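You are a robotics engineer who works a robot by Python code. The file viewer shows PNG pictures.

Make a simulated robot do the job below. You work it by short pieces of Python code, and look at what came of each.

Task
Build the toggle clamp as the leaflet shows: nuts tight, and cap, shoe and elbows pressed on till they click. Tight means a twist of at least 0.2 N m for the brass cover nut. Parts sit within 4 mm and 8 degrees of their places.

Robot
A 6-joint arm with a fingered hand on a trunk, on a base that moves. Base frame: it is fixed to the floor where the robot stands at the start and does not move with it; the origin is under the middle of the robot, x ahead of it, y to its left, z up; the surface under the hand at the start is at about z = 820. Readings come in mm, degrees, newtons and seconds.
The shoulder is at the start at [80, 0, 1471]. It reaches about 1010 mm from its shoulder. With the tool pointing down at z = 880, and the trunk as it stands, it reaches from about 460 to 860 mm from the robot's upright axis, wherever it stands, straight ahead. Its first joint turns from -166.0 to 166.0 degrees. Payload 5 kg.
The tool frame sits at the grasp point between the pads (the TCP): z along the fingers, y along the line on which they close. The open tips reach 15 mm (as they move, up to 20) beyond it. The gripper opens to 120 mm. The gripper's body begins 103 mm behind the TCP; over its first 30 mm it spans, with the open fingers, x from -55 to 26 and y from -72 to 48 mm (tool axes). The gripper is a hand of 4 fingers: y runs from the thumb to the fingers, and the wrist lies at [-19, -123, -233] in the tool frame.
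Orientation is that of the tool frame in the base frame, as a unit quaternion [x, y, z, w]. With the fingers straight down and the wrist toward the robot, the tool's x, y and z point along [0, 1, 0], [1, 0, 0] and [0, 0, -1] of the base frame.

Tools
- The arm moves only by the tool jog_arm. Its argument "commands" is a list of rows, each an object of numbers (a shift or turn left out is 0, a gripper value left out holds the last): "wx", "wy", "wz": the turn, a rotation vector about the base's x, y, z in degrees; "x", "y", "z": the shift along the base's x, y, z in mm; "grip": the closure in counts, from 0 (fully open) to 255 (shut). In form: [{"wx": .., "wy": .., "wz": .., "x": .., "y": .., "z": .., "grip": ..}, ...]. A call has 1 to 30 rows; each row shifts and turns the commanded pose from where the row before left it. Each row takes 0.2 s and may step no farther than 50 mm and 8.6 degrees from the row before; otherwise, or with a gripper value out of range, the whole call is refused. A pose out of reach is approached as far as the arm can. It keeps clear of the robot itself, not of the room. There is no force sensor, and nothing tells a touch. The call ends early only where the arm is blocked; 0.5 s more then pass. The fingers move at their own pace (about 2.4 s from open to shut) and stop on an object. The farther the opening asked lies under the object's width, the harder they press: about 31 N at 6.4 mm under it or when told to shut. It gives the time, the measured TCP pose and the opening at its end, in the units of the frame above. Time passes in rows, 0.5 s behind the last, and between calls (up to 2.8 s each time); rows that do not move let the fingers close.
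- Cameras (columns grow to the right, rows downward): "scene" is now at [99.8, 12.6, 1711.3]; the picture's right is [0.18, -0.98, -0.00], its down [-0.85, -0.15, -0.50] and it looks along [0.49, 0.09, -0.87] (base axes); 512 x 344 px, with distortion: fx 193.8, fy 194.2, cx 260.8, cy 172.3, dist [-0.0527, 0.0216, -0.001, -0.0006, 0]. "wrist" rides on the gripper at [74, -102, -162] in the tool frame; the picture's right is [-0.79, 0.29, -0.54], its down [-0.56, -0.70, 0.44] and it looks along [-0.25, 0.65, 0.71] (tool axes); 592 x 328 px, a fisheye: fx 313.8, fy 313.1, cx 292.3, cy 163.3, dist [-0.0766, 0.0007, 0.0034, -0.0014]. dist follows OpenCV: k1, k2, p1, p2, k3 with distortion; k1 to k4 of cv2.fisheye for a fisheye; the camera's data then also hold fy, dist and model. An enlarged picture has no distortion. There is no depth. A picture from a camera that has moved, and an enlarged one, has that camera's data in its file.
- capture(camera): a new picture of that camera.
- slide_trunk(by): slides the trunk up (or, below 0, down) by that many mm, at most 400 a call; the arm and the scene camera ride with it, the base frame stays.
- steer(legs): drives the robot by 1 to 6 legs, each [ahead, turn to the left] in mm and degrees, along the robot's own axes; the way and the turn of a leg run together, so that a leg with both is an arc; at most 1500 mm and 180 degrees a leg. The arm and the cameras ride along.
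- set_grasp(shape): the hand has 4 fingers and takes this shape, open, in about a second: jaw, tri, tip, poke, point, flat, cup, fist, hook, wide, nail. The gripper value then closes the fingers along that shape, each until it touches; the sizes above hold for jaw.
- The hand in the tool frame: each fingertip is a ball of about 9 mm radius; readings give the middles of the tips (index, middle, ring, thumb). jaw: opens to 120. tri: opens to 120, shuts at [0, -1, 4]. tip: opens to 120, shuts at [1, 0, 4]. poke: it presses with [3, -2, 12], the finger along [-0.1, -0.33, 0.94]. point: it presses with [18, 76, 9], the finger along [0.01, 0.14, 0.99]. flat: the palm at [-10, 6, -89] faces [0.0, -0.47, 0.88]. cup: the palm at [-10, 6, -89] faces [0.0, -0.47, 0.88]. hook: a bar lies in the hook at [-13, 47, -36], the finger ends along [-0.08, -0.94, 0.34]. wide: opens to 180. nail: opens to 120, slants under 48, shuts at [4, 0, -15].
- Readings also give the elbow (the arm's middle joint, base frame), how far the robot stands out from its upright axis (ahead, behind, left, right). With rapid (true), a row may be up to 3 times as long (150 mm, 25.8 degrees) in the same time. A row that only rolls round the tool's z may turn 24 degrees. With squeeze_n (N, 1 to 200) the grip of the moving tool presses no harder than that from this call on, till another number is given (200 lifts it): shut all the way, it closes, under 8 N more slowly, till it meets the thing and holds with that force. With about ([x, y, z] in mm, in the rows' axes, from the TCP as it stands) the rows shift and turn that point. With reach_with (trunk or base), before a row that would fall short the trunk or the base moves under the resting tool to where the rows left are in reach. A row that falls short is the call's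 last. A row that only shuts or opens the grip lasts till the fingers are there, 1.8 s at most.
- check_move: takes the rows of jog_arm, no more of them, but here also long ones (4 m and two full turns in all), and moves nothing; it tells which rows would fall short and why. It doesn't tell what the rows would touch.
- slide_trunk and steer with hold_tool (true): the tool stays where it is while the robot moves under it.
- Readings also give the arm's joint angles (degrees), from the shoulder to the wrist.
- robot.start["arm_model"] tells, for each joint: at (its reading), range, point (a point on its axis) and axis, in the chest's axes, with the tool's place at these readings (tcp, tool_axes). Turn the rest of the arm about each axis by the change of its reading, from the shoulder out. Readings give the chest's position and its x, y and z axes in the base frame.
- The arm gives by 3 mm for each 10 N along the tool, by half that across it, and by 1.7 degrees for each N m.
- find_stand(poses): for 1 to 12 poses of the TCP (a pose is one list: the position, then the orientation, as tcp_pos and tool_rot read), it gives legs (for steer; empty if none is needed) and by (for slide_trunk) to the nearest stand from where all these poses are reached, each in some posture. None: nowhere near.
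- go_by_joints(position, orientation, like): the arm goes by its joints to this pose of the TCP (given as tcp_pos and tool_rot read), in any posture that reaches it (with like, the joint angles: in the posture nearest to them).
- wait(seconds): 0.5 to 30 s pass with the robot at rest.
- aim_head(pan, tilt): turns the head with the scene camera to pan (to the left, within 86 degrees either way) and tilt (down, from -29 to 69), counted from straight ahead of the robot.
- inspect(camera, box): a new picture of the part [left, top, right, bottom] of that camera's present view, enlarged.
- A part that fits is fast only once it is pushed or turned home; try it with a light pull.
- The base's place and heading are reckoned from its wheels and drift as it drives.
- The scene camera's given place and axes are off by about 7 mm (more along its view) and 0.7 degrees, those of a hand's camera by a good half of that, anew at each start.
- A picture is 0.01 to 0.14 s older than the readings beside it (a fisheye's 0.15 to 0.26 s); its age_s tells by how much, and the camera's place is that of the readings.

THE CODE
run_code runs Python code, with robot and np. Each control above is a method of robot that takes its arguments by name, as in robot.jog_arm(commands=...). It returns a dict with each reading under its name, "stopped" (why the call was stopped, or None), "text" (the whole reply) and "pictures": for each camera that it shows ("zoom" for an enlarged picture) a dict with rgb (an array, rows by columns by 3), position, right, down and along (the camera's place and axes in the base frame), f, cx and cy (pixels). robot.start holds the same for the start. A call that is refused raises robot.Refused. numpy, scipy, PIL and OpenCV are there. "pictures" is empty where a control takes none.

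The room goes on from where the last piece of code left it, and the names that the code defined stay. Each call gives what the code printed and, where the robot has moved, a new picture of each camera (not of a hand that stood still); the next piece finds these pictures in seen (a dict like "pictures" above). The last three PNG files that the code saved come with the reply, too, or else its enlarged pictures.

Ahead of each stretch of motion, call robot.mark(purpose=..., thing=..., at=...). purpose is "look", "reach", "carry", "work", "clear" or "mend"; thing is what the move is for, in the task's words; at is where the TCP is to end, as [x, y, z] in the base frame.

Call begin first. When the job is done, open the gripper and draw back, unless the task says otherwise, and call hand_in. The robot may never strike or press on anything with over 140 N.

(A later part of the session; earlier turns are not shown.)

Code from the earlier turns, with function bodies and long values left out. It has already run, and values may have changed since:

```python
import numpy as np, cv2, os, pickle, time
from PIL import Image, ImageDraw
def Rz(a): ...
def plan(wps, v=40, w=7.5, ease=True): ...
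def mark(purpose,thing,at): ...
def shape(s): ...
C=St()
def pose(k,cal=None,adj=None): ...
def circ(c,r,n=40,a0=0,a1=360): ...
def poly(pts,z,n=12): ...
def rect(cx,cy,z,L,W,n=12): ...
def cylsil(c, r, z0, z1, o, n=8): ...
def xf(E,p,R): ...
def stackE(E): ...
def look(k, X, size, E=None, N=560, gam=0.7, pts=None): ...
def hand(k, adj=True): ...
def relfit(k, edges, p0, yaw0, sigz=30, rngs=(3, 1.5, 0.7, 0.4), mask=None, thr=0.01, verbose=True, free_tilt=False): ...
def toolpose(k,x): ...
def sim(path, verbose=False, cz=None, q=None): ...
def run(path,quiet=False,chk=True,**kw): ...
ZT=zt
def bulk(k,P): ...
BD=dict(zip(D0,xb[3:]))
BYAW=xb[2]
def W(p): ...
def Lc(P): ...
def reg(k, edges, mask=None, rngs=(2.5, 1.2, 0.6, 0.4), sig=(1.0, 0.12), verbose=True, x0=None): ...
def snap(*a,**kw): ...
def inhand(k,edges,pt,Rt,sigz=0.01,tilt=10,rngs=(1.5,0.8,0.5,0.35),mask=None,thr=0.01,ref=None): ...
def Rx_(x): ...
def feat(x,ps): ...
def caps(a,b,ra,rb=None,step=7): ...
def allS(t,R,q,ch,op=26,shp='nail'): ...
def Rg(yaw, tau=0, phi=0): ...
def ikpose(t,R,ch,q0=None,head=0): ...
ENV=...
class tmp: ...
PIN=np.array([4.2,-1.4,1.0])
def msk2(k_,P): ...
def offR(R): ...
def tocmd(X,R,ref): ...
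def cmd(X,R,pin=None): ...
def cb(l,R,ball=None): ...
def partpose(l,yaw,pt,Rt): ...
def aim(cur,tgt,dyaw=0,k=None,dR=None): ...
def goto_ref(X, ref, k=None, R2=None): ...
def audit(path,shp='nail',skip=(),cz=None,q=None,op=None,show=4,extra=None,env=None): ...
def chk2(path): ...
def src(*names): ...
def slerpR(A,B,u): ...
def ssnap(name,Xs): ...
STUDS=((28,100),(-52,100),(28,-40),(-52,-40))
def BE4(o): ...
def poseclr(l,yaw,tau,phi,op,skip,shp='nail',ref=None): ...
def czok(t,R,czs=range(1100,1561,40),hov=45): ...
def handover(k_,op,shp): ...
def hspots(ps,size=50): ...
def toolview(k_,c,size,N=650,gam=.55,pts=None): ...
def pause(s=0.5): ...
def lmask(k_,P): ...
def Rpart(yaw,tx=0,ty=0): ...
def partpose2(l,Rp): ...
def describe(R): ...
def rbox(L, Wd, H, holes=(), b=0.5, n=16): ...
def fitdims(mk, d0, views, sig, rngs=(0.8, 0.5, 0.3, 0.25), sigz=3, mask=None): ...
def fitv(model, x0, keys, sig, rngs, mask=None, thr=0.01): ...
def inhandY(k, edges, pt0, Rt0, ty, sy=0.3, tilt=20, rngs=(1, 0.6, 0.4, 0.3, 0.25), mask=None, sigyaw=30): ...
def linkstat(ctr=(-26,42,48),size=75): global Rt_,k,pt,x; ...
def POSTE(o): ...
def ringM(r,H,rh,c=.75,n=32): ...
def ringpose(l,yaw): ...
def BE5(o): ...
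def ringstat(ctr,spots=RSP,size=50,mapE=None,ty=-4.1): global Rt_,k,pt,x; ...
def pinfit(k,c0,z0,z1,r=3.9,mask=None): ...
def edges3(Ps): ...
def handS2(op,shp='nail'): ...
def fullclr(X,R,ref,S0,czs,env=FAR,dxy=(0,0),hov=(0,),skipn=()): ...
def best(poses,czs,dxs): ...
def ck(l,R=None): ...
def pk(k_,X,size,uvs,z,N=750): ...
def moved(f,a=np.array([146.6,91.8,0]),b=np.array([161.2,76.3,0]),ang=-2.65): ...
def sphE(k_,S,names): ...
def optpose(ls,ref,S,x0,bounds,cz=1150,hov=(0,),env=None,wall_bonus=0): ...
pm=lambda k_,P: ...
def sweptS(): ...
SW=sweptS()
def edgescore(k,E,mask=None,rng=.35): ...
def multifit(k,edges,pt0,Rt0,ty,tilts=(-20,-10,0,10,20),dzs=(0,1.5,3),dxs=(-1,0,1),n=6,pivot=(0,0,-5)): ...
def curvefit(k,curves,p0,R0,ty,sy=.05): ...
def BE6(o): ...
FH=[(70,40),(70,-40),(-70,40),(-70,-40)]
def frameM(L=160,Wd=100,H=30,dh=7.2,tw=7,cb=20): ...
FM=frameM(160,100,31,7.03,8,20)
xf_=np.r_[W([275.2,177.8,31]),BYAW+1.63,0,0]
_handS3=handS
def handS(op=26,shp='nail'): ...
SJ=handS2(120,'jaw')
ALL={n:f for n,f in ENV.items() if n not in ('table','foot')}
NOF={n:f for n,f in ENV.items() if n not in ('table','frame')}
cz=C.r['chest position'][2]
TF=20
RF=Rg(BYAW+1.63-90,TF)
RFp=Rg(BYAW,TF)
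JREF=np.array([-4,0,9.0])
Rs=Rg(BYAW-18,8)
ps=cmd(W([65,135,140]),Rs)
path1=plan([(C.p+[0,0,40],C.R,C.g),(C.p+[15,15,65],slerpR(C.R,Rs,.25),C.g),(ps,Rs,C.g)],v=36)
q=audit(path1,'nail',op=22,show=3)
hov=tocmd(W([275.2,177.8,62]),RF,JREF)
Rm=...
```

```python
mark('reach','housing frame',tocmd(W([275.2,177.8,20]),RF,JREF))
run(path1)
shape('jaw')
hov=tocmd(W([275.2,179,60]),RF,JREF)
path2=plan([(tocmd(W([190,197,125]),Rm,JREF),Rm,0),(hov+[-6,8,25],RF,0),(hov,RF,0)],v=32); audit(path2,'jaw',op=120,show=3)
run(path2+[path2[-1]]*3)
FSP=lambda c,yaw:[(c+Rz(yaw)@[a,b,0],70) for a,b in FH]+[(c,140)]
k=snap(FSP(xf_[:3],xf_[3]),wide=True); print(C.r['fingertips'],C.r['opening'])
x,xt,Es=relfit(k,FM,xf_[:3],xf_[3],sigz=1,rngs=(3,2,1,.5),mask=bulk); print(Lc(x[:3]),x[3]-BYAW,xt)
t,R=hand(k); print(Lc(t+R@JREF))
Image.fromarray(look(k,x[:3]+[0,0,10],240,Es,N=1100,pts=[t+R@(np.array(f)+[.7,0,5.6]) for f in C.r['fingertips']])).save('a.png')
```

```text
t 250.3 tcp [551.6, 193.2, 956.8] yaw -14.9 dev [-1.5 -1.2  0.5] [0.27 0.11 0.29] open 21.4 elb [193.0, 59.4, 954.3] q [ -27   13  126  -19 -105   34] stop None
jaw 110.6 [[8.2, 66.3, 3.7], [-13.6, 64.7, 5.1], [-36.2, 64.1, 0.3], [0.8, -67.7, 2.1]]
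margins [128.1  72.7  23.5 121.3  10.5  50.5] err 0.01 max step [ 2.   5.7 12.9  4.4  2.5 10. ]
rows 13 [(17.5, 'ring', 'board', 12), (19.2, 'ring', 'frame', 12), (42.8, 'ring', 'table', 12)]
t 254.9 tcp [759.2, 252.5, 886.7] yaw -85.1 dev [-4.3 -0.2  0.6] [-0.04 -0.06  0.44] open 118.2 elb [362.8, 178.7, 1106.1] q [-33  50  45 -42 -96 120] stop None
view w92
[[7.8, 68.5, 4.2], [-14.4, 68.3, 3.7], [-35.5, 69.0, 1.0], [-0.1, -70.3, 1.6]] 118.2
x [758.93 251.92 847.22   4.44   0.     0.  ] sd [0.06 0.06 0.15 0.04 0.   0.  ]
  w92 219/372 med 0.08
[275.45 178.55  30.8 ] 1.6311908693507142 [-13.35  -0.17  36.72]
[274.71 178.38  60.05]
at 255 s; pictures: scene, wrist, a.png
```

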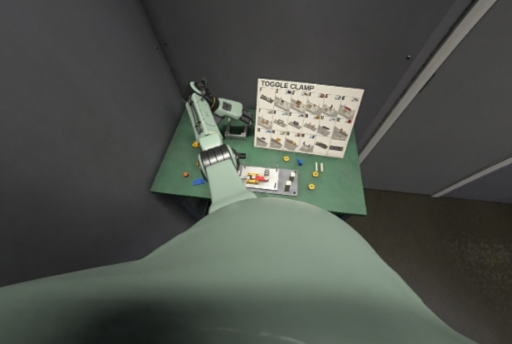

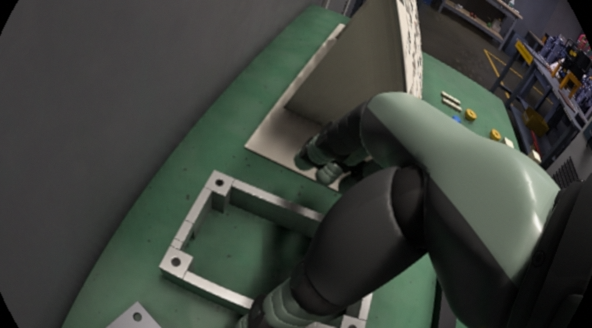

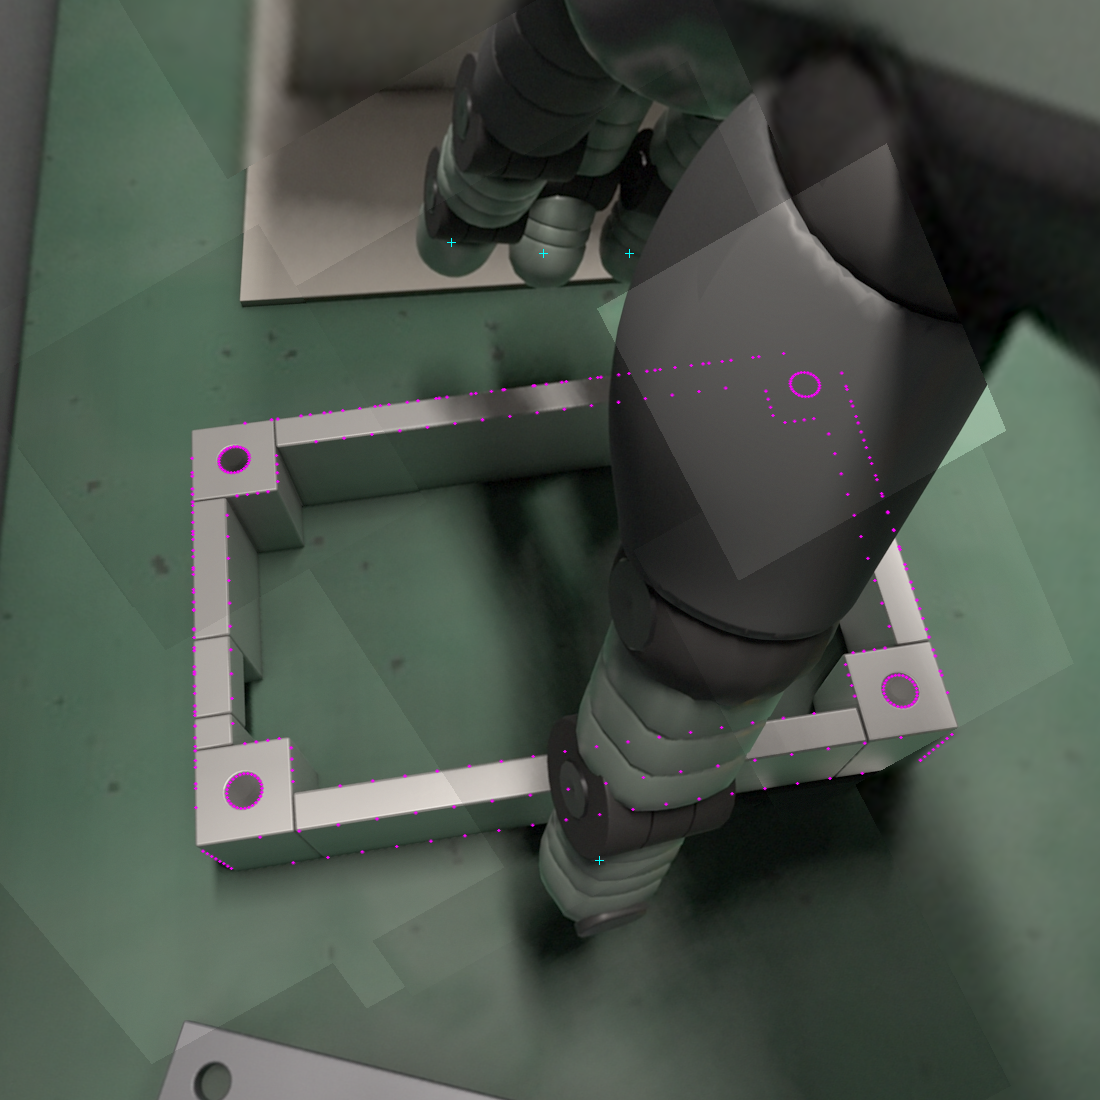

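```python
xf_=x.copy()
p,R=goto_ref(np.r_[x[:2],ZT+18.5],JREF+[0,-0.7,0],k,Rg(x[3]-90-0.3,TF))
pa=plan([(p+[0,0,18],R,0),(p,R,0)],v=14); audit(pa,'jaw',op=120,skip=('frame',),show=3)
run(pa+[pa[-1]]+[(p,R,255)]*4,squeeze_n=20)
k=snap(FSP(xf_[:3],xf_[3]),wide=True); print(C.r['fingertips'],C.r['opening'])
x,xt,Es=relfit(k,FM,xf_[:3],xf_[3],sigz=1,rngs=(4,3,2,1,.5),mask=bulk); print(Lc(x[:3]),x[3]-BYAW,xt)
t,R=hand(k)
Image.fromarray(look(k,x[:3],240,Es,N=1100,pts=[t+R@(np.array(f)+[.7,0,5.6]) for f in C.r['fingertips']])).save('a.png')
```

```text
margins [131.5  70.5  28.7 122.6  20.9  44.1] err 0.01 max step [0.  0.8 4.  0.1 2.4 2.1]
rows 4 [(1.2, 'ring', 'table', 3), (18.6, 'ring', 'board', 0), (25.4, 'ring', 'foot', 3)]
t 257.7 tcp [760.6, 250.3, 844.6] yaw -85.5 dev [-3.7 -1.9  0.1] [-0.32 -0.07  0.34] open 95.0 elb [368.4, 187.5, 1119.7] q [-33  52  34 -42 -90 127] stop None
view w93
[[6.8, 55.8, 5.3], [-15.6, 55.2, 3.6], [-36.2, 57.1, -0.2], [0.5, -58.4, 3.6]] 95.0
x [759.86 250.35 847.11   3.99  -0.    -0.  ] sd [0.06 0.08 0.13 0.05 0.   0.  ]
  w93 213/372 med 0.09
[276.3  176.93  30.7 ] 1.1725282722766495 [-0.11 -1.02 -2.7 ]
at 258 s; pictures: scene, wrist, a.png
```

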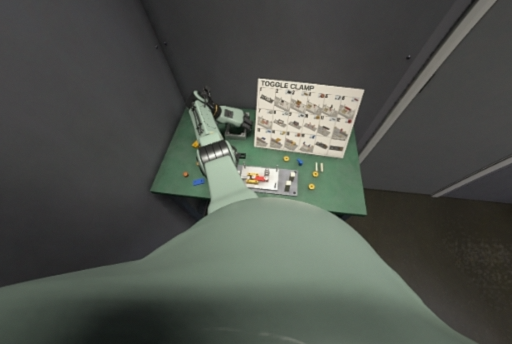

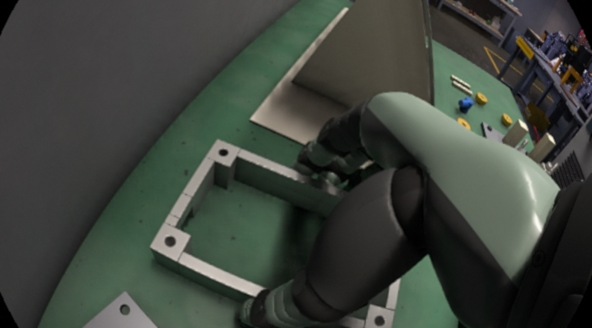

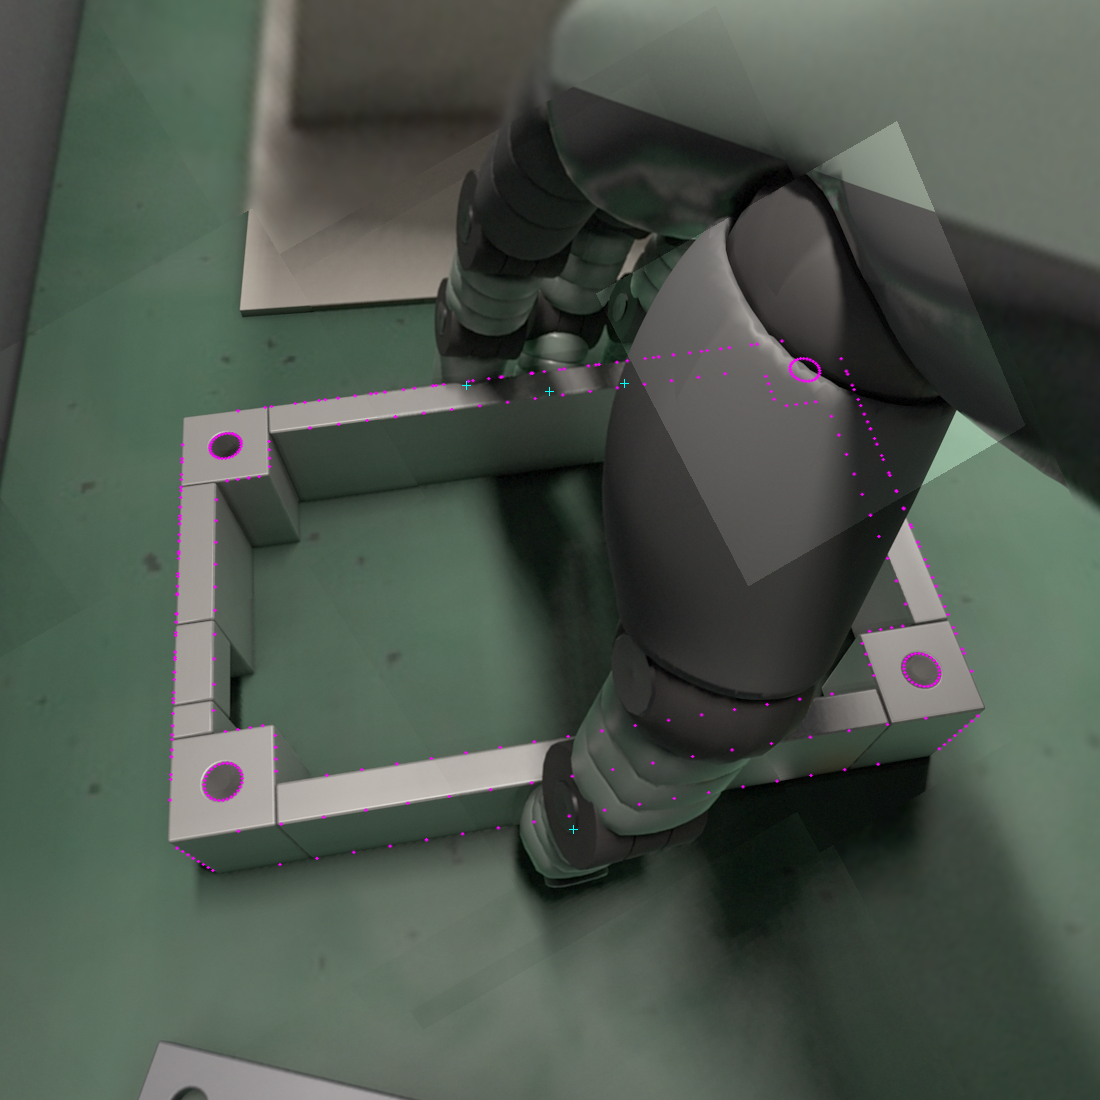

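```python
pt,Rt_=toolpose(k,x)
mark('carry','housing frame',partpose([-12,30,51],90,pt,Rt_)[0])
run([(C.p+[0,0,dz],C.R,255) for dz in (2,6,12,19,25,25,25)])
def fsnap(extra=()):
    return snap(hspots([[a,b,0] for a,b in FH],70)+hspots([[0,0,0]],140)+list(extra),wide=True)
k=fsnap(); print(C.r['fingertips'],C.r['opening'])
x,pt,Rt_,Es=inhand(k,FM,pt,Rt_,sigz=5,tilt=10,rngs=(5,3,2,1,.5,.4),mask=bulk)
Image.fromarray(look(k,x[:3],240,Es,N=1000)).save('a.png')
```

```text
t 259.3 tcp [761.2, 251.4, 870.3] yaw -85.6 dev [-3.1 -0.8  0.8] [-0.19 -0.18  0.24] open 95.0 elb [367.6, 183.2, 1115.4] q [-33  51  40 -42 -93 123] stop None
view w94
[[6.6, 55.2, 4.7], [-14.1, 55.4, 5.0], [-36.2, 57.1, -0.2], [0.5, -58.4, 3.6]] 95.0
x [759.84 252.18 872.15   3.92  -0.17   0.23] sd [0.08 0.07 0.21 0.07 0.13 0.14]
  w94 207/372 med 0.06
  tool [-0.23 -1.02 -2.22] local [276.38 178.76  55.74] yaw 1.11 tilt [-0.17  0.23]
at 259 s; pictures: scene, wrist, a.png
```

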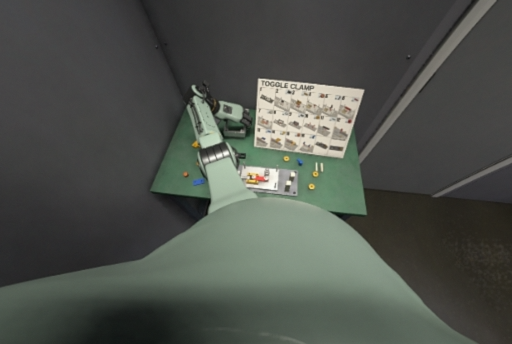

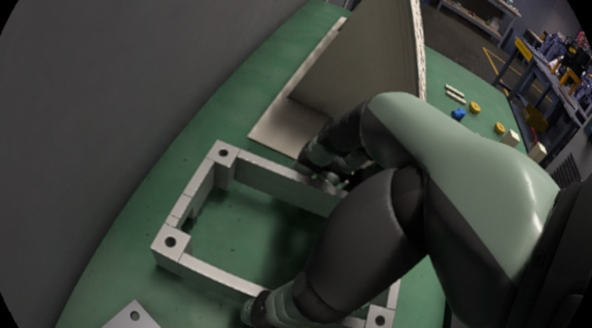

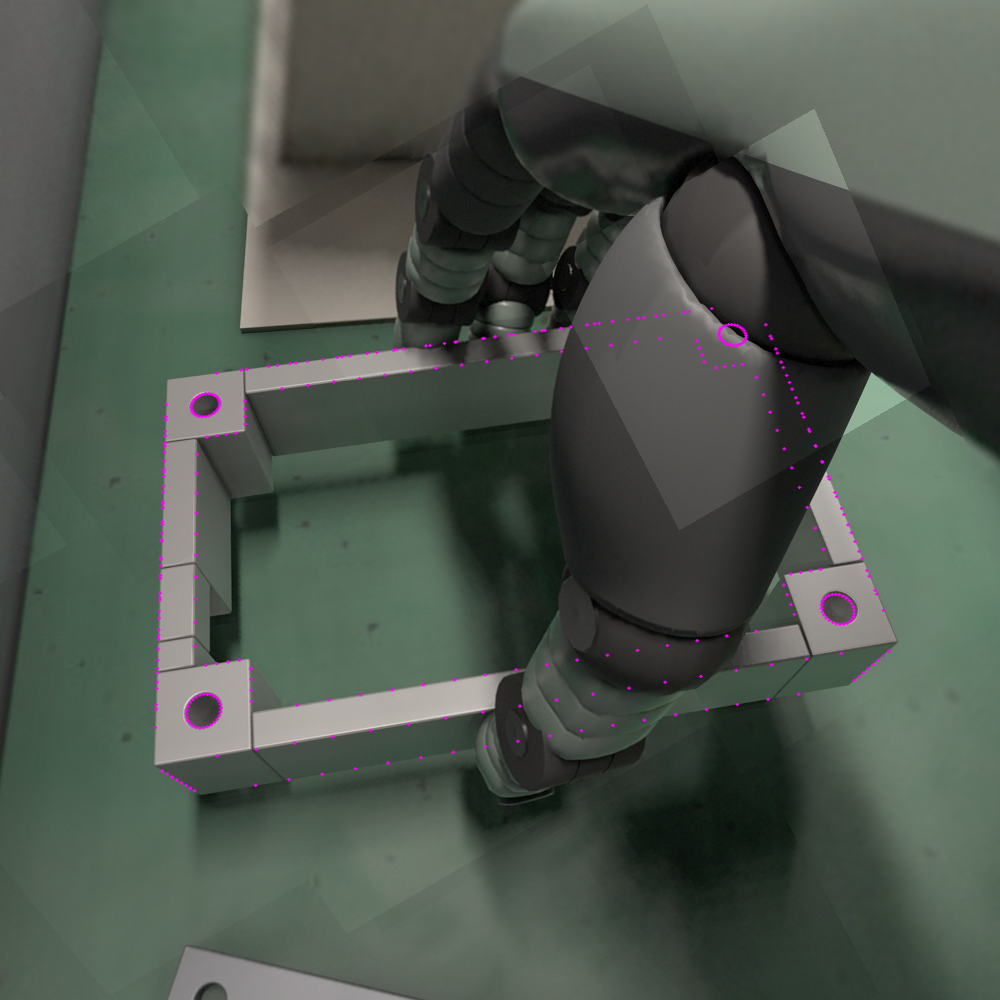

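```python
fp=np.array([[a,b,z,5] for z in (-5,-26) for a,b in [(a,s*45) for a in np.linspace(-75,75,11) for s in (-1,1)]+[(s*75,b) for b in np.linspace(-45,45,7) for s in (-1,1)]],float)
ex=np.c_[fp[:,:3]@Rt_.T+pt,fp[:,3]+1.5]
ENV.pop('frame')
def PP(l,yaw): return (*partpose(l,yaw,pt,Rt_),255)
path=plan([PP([262,192,100],4),PP([175,195,135],30),PP([60,110,138],68),PP([-12,32,128],90),PP([-12,30,104.5],90)],v=28,w=6)
audit(path[:-2],'jaw',op=96,extra=ex,show=7); print(chk2(path)); print(np.round(sim(path)[::2,:6]))
```

```text
margins [128.2  63.9   8.  121.5  12.8  50.6] err 0.01 max step [ 6.1  4.8 10.3  7.4  3.6  7.6]
rows 18 [(21.7, 'part', 'crank', 15), (26.2, 'part', 'sFR', 17), (26.2, 'part', 'sNR', 17), (26.6, 'part', 'sFL', 17), (26.6, 'part', 'sNL', 17), (26.6, 'ring', 'board', 0), (33.7, 'part', 'port1', 17)]
every row is in reach
[[ -33.   50.   43.  -42.  -95.  121.]
 [ -34.   44.   61.  -42. -101.  110.]
 [ -35.   36.   81.  -42. -102.   96.]
 [ -36.   29.   95.  -39. -102.   83.]
 [ -33.   21.  108.  -33. -100.   71.]
 [ -29.   15.  119.  -25.  -98.   59.]
 [ -23.    9.  128.  -15.  -97.   47.]
 [ -15.    3.  134.   -2.  -96.   34.]
 [  -4.   -1.  138.   13.  -97.   19.]
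 [   3.   -4.  137.   20.  -96.   10.]]
at 259 s; pictures: scene, wrist
```

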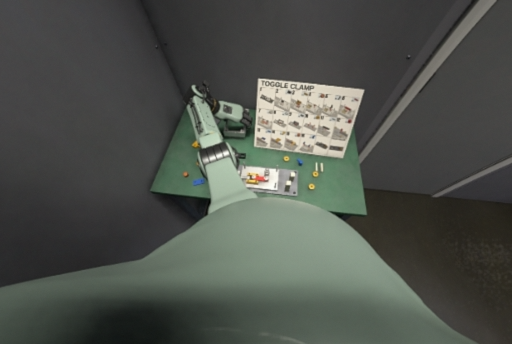

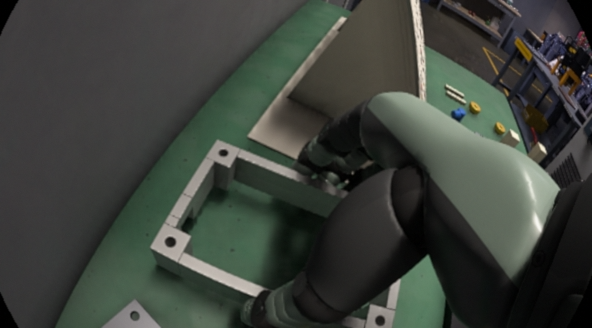

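```python
ks=ssnap('s94',[W([-10,30,40]),W([-10,-90,40])])
Image.fromarray(look(ks,W([-15,25,40]),190,None,N=900)).save('b.png')
run(path+[path[-1]]*3)
def BE7(o):
    d=BD; zp=d['zp']; E=[]
    for c in STUDS: E+=cylsil(c,d['rs'],zp+2,d['zs']-17,o,8)
    E+=poly([(d['x0'],d['y0']),(d['x1'],d['y0']),(d['x1'],d['y1']),(d['x0'],d['y1'])],zp,30)
    return E+[circ([-26,d['yo'],d['zo']],d['rot'],16)]+xf(rect(0,0,0,18,17.8),[-51,-90,75.75],np.eye(3))+xf(rect(0,0,0,20,18),[0,-107,56.75],np.eye(3))
def boxocc(k,x_,boxes):
    # map points hidden behind boxes (given in the part's frame: x0,x1,y0,y1,z0,z1)
    Q=Rx_(x_); o=Q.T@(pose(k)[0]-x_[:3])
    def f(k_,P):
        D=(P-x_[:3])@Q-o; vis=np.ones(len(P),bool)
        for b in boxes:
            lo=np.array(b[0::2])-1.0; hi=np.array(b[1::2])+1.0; t0=(lo-o)/D; t1=(hi-o)/D
            tn=np.minimum(t0,t1).max(1); tf=np.maximum(t0,t1).min(1); vis&=~((tn<tf)&(tn<0.995))
        return vis
    return f
FB=[(-80,80,42,50,-31,0),(-80,80,-50,-42,-31,0),(72,80,-50,50,-31,0),(-80,-72,-50,50,-31,0)]+[(a-10,a+10,b-10,b+10,-31,0) for a,b in FH]
def handocc(k,shp,op):
    t,R=hand(k); A=np.vstack(list(allS(t,R,None,None,op,shp).values())); A=A[np.linalg.norm(A[:,:3]-pose(k)[0],axis=1)>75]; o=pose(k)[0]
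    def f(k_,P):
        D=P-o; L=np.linalg.norm(D,axis=1); D=D/L[:,None]; V=A[:,:3]-o; s=D@V.T; d2=(V**2).sum(1)[None]-s**2
        return ~((d2<(A[:,3]+2.5)[None]**2)&(s<L[:,None])).any(1)
    return f
SSP=[(W([*c,45]),70) for c in STUDS]+[(W([-26,122,60]),50),(W([-51,-90,70]),45),(W([-60,30,20]),130),(W([-26,210,60]),50)]
def fstat(ctr=(-12,30,70),size=240):
    global k,x,pt,Rt_,fh
    k=fsnap(SSP); ho=handocc(k,'jaw',96)
    x,p_,R_,Es=inhand(k,FM,pt,Rt_,sigz=5,tilt=10,rngs=(2,1,.5,.4),mask=ho); bo=boxocc(k,x,FB)
    E=reg(k,BE7,mask=lambda k_,P:ho(k_,P)&bo(k_,P)); ho=handocc(k,'jaw',96)
    x,pt,Rt_,Es=inhand(k,FM,p_,R_,sigz=5,tilt=10,rngs=(.5,.4),mask=ho); bo=boxocc(k,x,FB)
    fh=feat(x,[[a,b,-31] for a,b in FH]); err=np.array([f_[:2]-min(STUDS,key=lambda c:np.hypot(*(f_[:2]-c))) for f_ in fh]); print(np.c_[fh,err]); print('map-cmd',hand(k)[0]-C.p,C.r['fingertips'])
    P,T=stackE(E); m=ho(k,P)&bo(k,P); P2,T2=stackE(Es); m2=ho(k,P2)
    Image.fromarray(look(k,W(ctr),size,[(P[m],T[m]),(P2[m2],T2[m2])],N=1200)).save('a.png')
fstat()
```

```text
t 264.0 tcp [477.6, 89.5, 918.7] yaw 3.6 dev [-4.1 -3.  -0. ] [0.15 0.22 0.25] open 95.3 elb [85.6, -2.4, 930.0] q [  4  -5 137  21 -95   9] stop None
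view w95
x [477.24  89.08 920.44  92.87   0.84   0.58] sd [0.04 0.05 0.08 0.04 0.12 0.08]
  w95 230/372 med 0.06
  tool [-0.02 -0.89 -1.89] local [-13.89  29.72 104.03] yaw 90.05 tilt [0.84 0.58]
x [ 0.41 -0.49 -0.29 -0.06 -0.04  0.  ] sd [0.32 0.35 0.17 0.06 0.07 0.04]
  w95 134/296 med 0.06
x [477.78  88.4  920.24  92.87   0.76   0.52] sd [0.04 0.06 0.08 0.04 0.12 0.09]
  w95 230/372 med 0.06
  tool [-0.01 -0.89 -1.9 ] local [-13.39  29.02 103.83] yaw 90.05 tilt [0.76 0.52]
[[-53.71  99.4   74.13  -1.71  -0.6 ]
 [ 26.29  99.47  73.45  -1.71  -0.53]
 [-53.59 -40.59  72.21  -1.59  -0.59]
 [ 26.41 -40.51  71.53  -1.59  -0.51]]
map-cmd [-3.08 -3.4  -0.27] [[7.2, 56.5, 4.7], [-14.1, 55.4, 5.0], [-36.8, 56.3, 1.1], [0.5, -58.4, 3.6]]
at 264 s; pictures: scene, wrist, b.png, a.png
```

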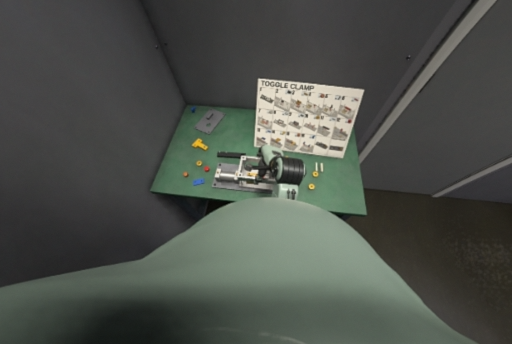

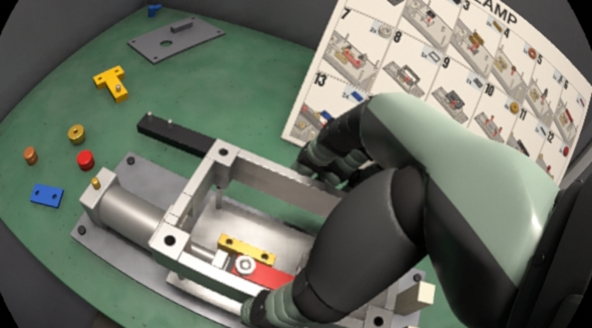

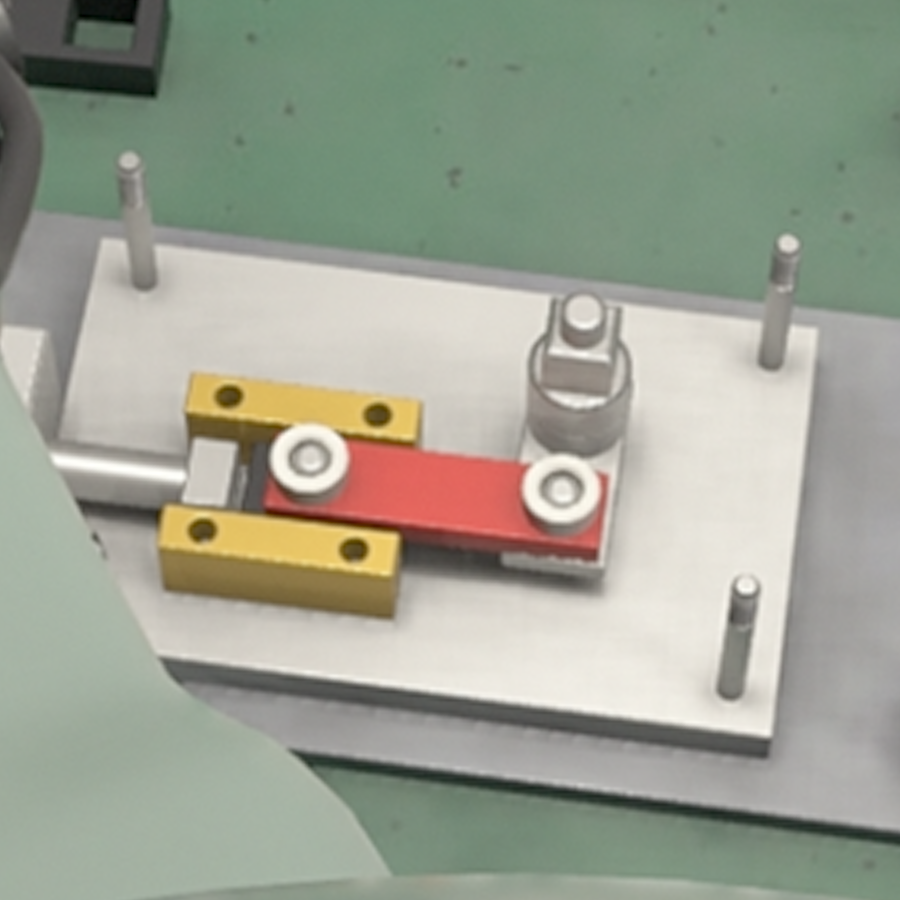

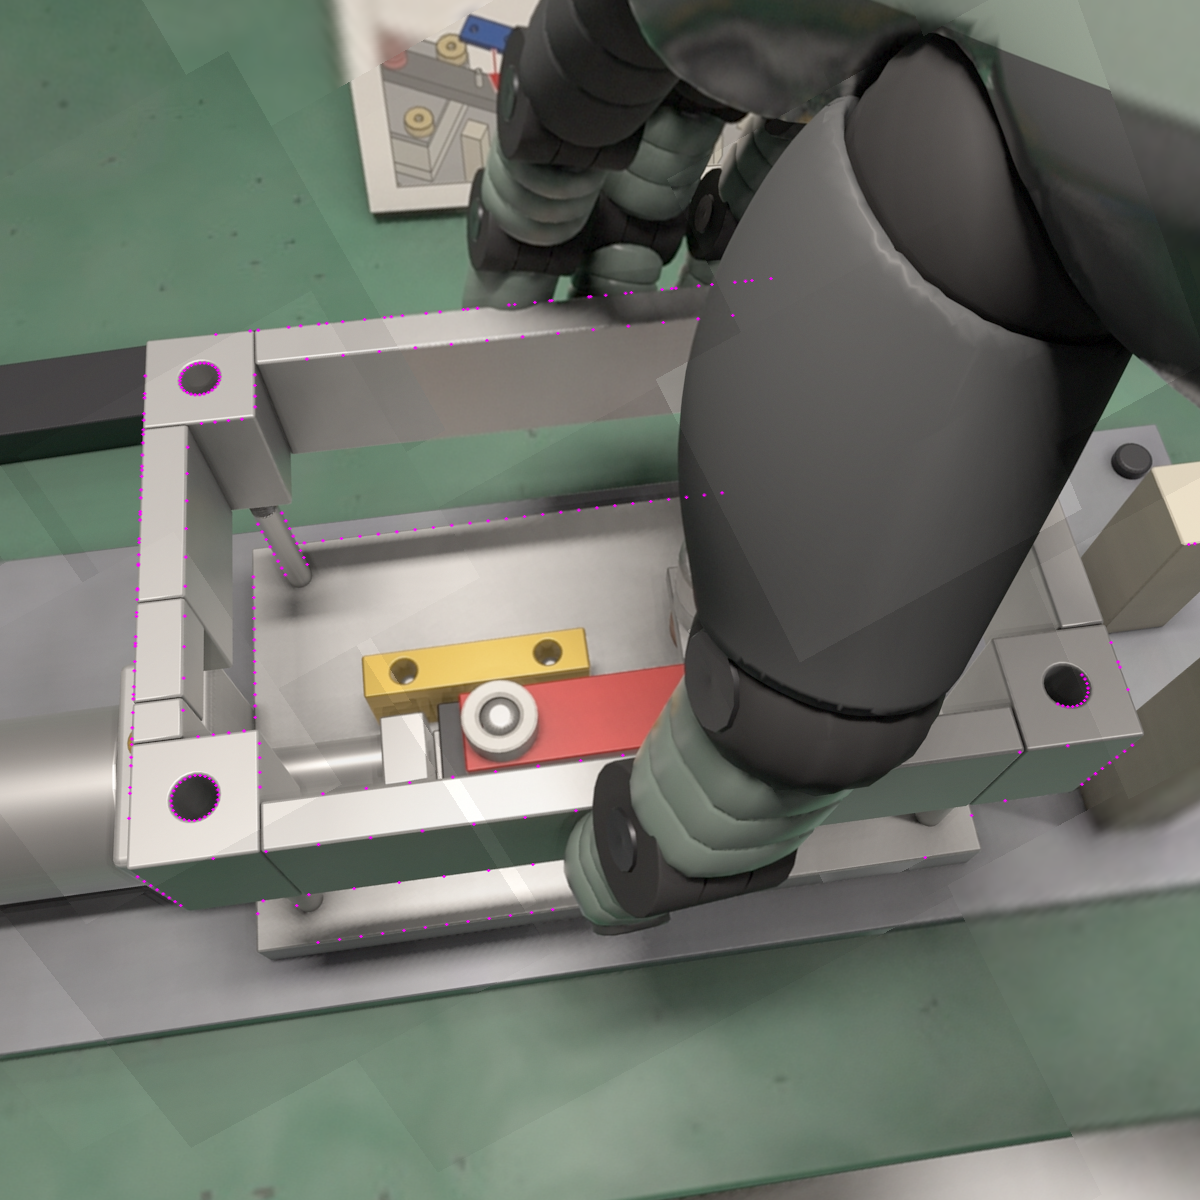

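```python
def fcorr(zc,dxy=(0,0),gain=1.0,rot=1.0,H=31):
    Rw=Rx_(x); Q=slerpR(np.eye(3),Rz(BYAW+90)@Rw.T,rot); cur=feat(x,[[0,0,-H]])[0]
    tgt=np.r_[cur[:2]+(np.array([-12,30])+dxy-cur[:2])*gain,zc]
    return aim(cur,tgt,dR=Q)
p,R=fcorr(71.6); print(p-C.p)
run([(C.p+(p-C.p)*.5,slerpR(C.R,R,.5),255)]+[(p,R,255)]*4)
fstat()
```

```text
[ 1.41  0.95 -1.26]
t 265.1 tcp [479.7, 90.1, 917.8] yaw 3.5 dev [-3.4 -3.4  0.3] [0.44 0.08 0.27] open 95.0 elb [85.1, -0.9, 931.9] q [  3  -5 137  20 -94   8] stop None
view w96
x [479.06  90.42 919.77  93.17   0.19  -0.06] sd [0.04 0.06 0.08 0.04 0.12 0.09]
  w96 229/372 med 0.05
  tool [-0.28 -0.98 -1.97] local [-12.01  30.98 103.36] yaw 90.36 tilt [ 0.19 -0.06]
x [ 1.12 -0.17 -0.48 -0.13  0.02 -0.03] sd [0.31 0.35 0.17 0.06 0.07 0.04]
  w96 144/296 med 0.06
x [480.12  89.82 919.28  93.14   0.07  -0.04] sd [0.04 0.06 0.08 0.04 0.12 0.09]
  w96 230/372 med 0.05
  tool [-0.29 -0.98 -1.97] local [-10.98  30.33 102.87] yaw 90.33 tilt [ 0.07 -0.04]
[[-51.36 100.13  71.92   0.64   0.13]
 [ 28.64 100.59  71.99   0.64   0.59]
 [-50.55 -39.87  71.76   1.45   0.13]
 [ 29.45 -39.4   71.82   1.45   0.6 ]]
map-cmd [-2.06 -2.66  0.06] [[8.7, 54.7, 4.7], [-14.1, 55.4, 5.0], [-36.8, 56.3, 1.1], [-0.1, -58.5, 3.7]]
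at 265 s; pictures: scene, wrist, a.png
```

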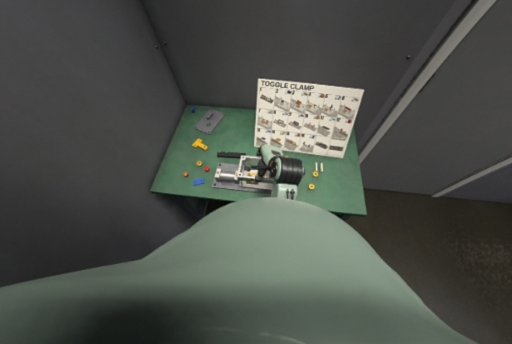

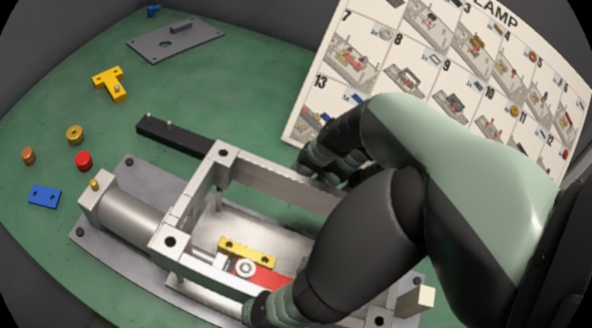

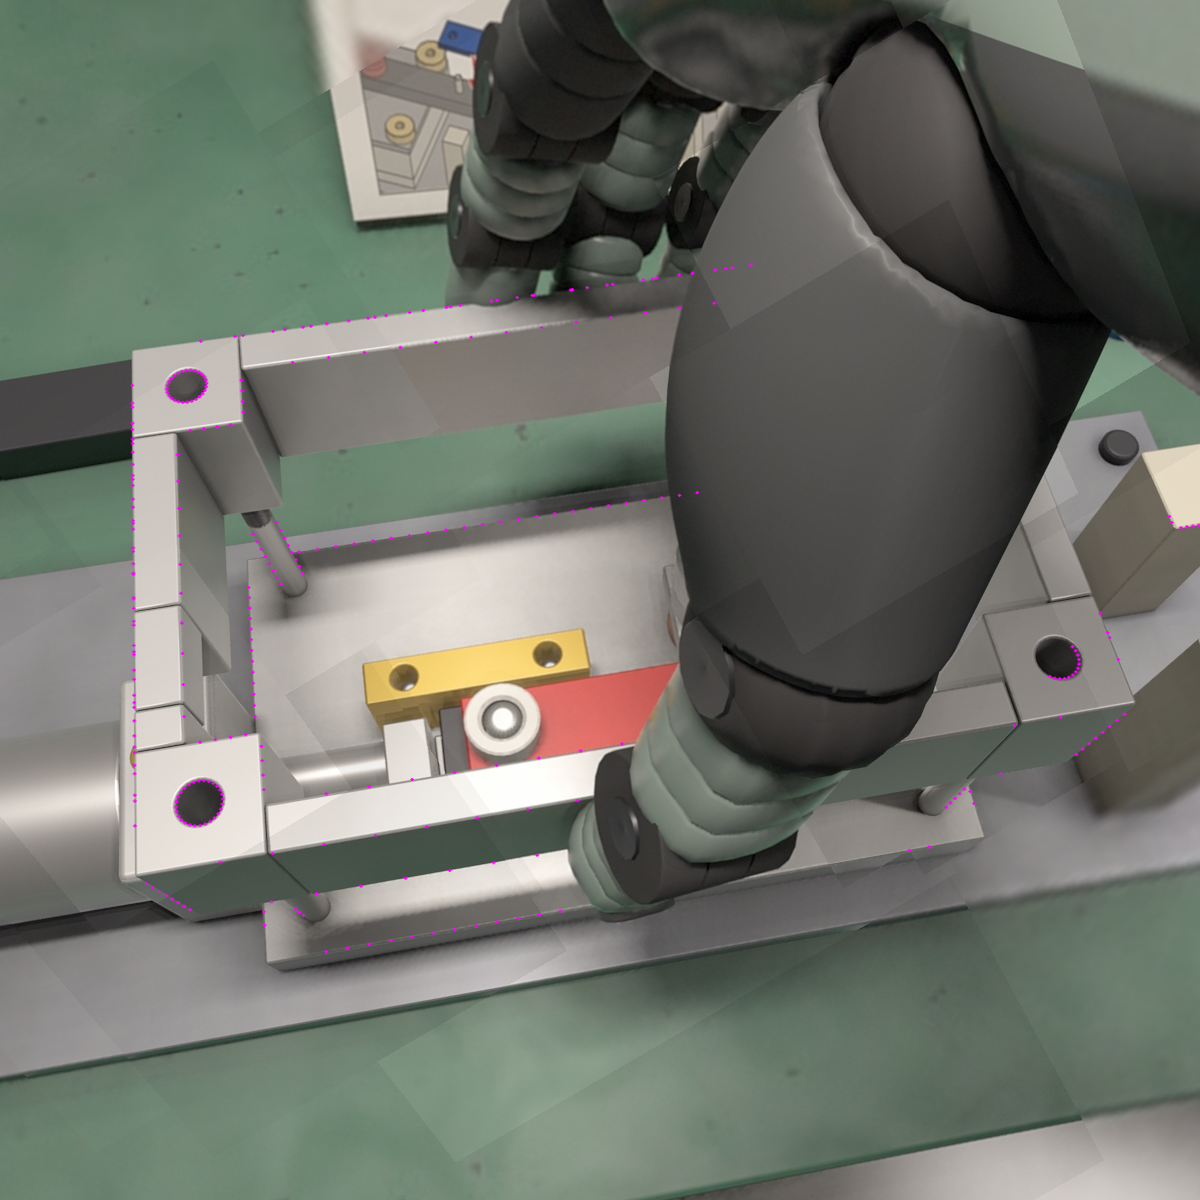

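```python
p,R=fcorr(71.3,gain=.9,rot=.8)
run([(p,R,255),(p,R,255)]+[(p-[0,0,dz],R,255) for dz in (1.2,2.4,3.6,5,6.5,8,8,8,8)])
fstat((-12,30,62))
```

```text
t 267.4 tcp [479.0, 91.2, 908.9] yaw 3.5 dev [-3.2 -1.9  0. ] [ 0.42 -0.03  0.52] open 94.8 elb [74.3, -0.3, 932.4] q [  3  -6 136  20 -92   8] stop None
view w97
x [477.93  90.95 909.96  92.95   0.18  -0.11] sd [0.04 0.06 0.07 0.04 0.12 0.08]
  w97 229/372 med 0.06
  tool [-0.35 -0.89 -2.01] local [-13.1   31.56  93.55] yaw 90.13 tilt [ 0.18 -0.11]
x [ 0.96 -1.07  0.1  -0.03  0.03  0.  ] sd [0.25 0.42 0.14 0.08 0.06 0.04]
  w97 129/296 med 0.05
x [478.82  89.79 910.03  92.95   0.15  -0.09] sd [0.04 0.06 0.07 0.04 0.12 0.08]
  w97 229/372 med 0.06
  tool [-0.35 -0.89 -2.01] local [-12.28  30.36  93.62] yaw 90.13 tilt [ 0.15 -0.09]
[[-52.39 100.35  62.73  -0.39   0.35]
 [ 27.61 100.53  62.87  -0.39   0.53]
 [-52.06 -39.65  62.36  -0.06   0.35]
 [ 27.94 -39.46  62.5   -0.06   0.54]]
map-cmd [-2.55 -2.26 -0.63] [[7.8, 55.7, 5.2], [-14.1, 55.4, 5.0], [-36.8, 56.3, 1.1], [-0.1, -58.5, 3.7]]
at 267 s; pictures: scene, wrist, a.png
```

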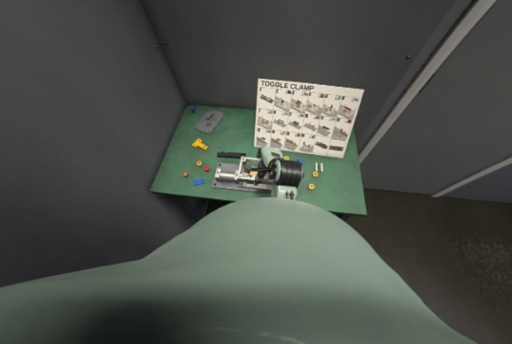

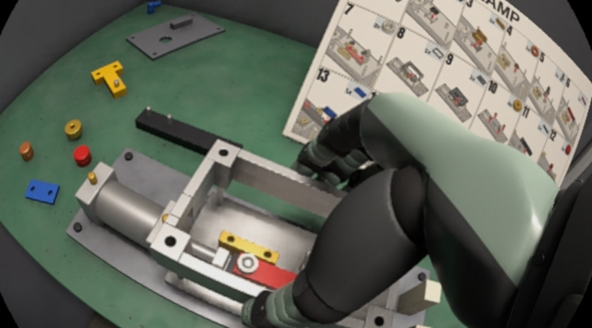

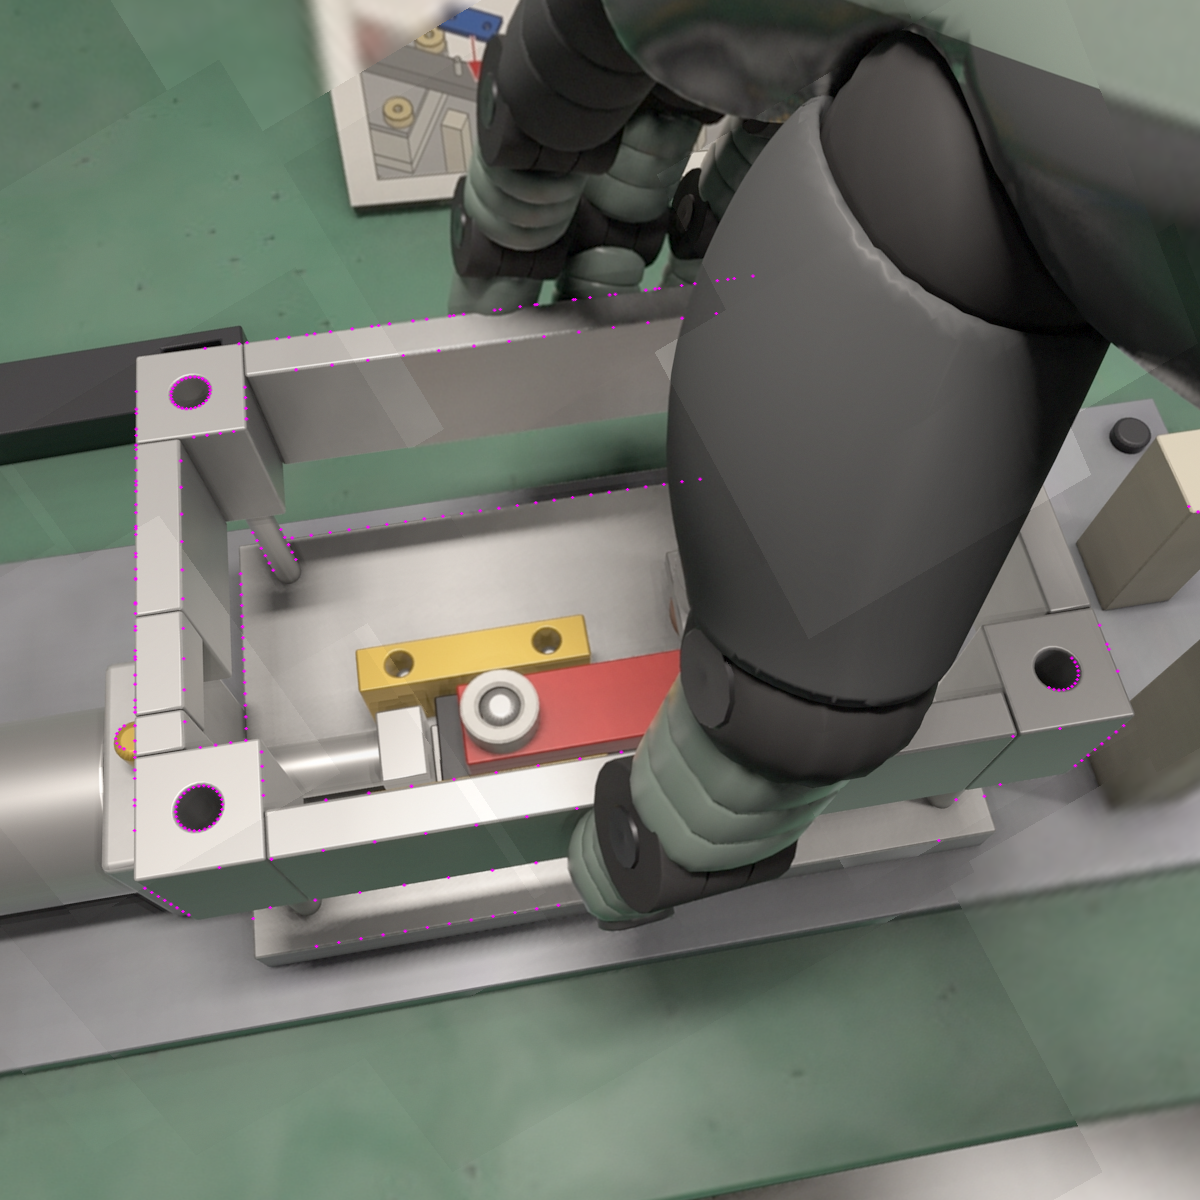

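```python
p=C.p+Rz(BYAW)@[0.1,-0.3,0]
run([(p-[0,0,dz],C.R,255) for dz in (2,5,9,13,17,21,25,29,33,36,38.5,40,40,40,40)])
fstat((-12,30,40))
```

```text
t 270.5 tcp [479.3, 92.0, 870.0] yaw 3.6 dev [-3.  -0.8  1.1] [0.49 0.21 0.56] open 94.8 elb [52.6, 2.8, 929.9] q [  3  -9 131  20 -85   5] stop None
view w98
x [478.78  90.91 871.17  93.03   0.1   -0.14] sd [0.05 0.07 0.09 0.05 0.14 0.09]
  w98 222/372 med 0.09
  tool [-0.38 -1.1  -1.83] local [-12.26  31.48  54.76] yaw 90.21 tilt [ 0.1  -0.14]
x [ 0.05 -0.88 -0.22 -0.06  0.01  0.03] sd [0.33 0.45 0.19 0.1  0.11 0.05]
  w98 37/296 med 0.03
x [478.84  89.93 870.88  93.04   0.04  -0.16] sd [0.05 0.07 0.09 0.05 0.14 0.09]
  w98 223/372 med 0.09
  tool [-0.37 -1.08 -1.76] local [-12.25  30.5   54.47] yaw 90.23 tilt [ 0.04 -0.16]
[[-52.44 100.36  23.39  -0.44   0.36]
 [ 27.56 100.68  23.62  -0.44   0.68]
 [-51.88 -39.64  23.32   0.12   0.36]
 [ 28.12 -39.32  23.55   0.12   0.68]]
map-cmd [-2.46 -1.88  0.46] [[8.4, 54.4, 4.8], [-14.1, 55.4, 5.0], [-36.8, 56.3, 1.1], [-0.1, -58.5, 3.7]]
at 271 s; pictures: scene, wrist, a.png
```

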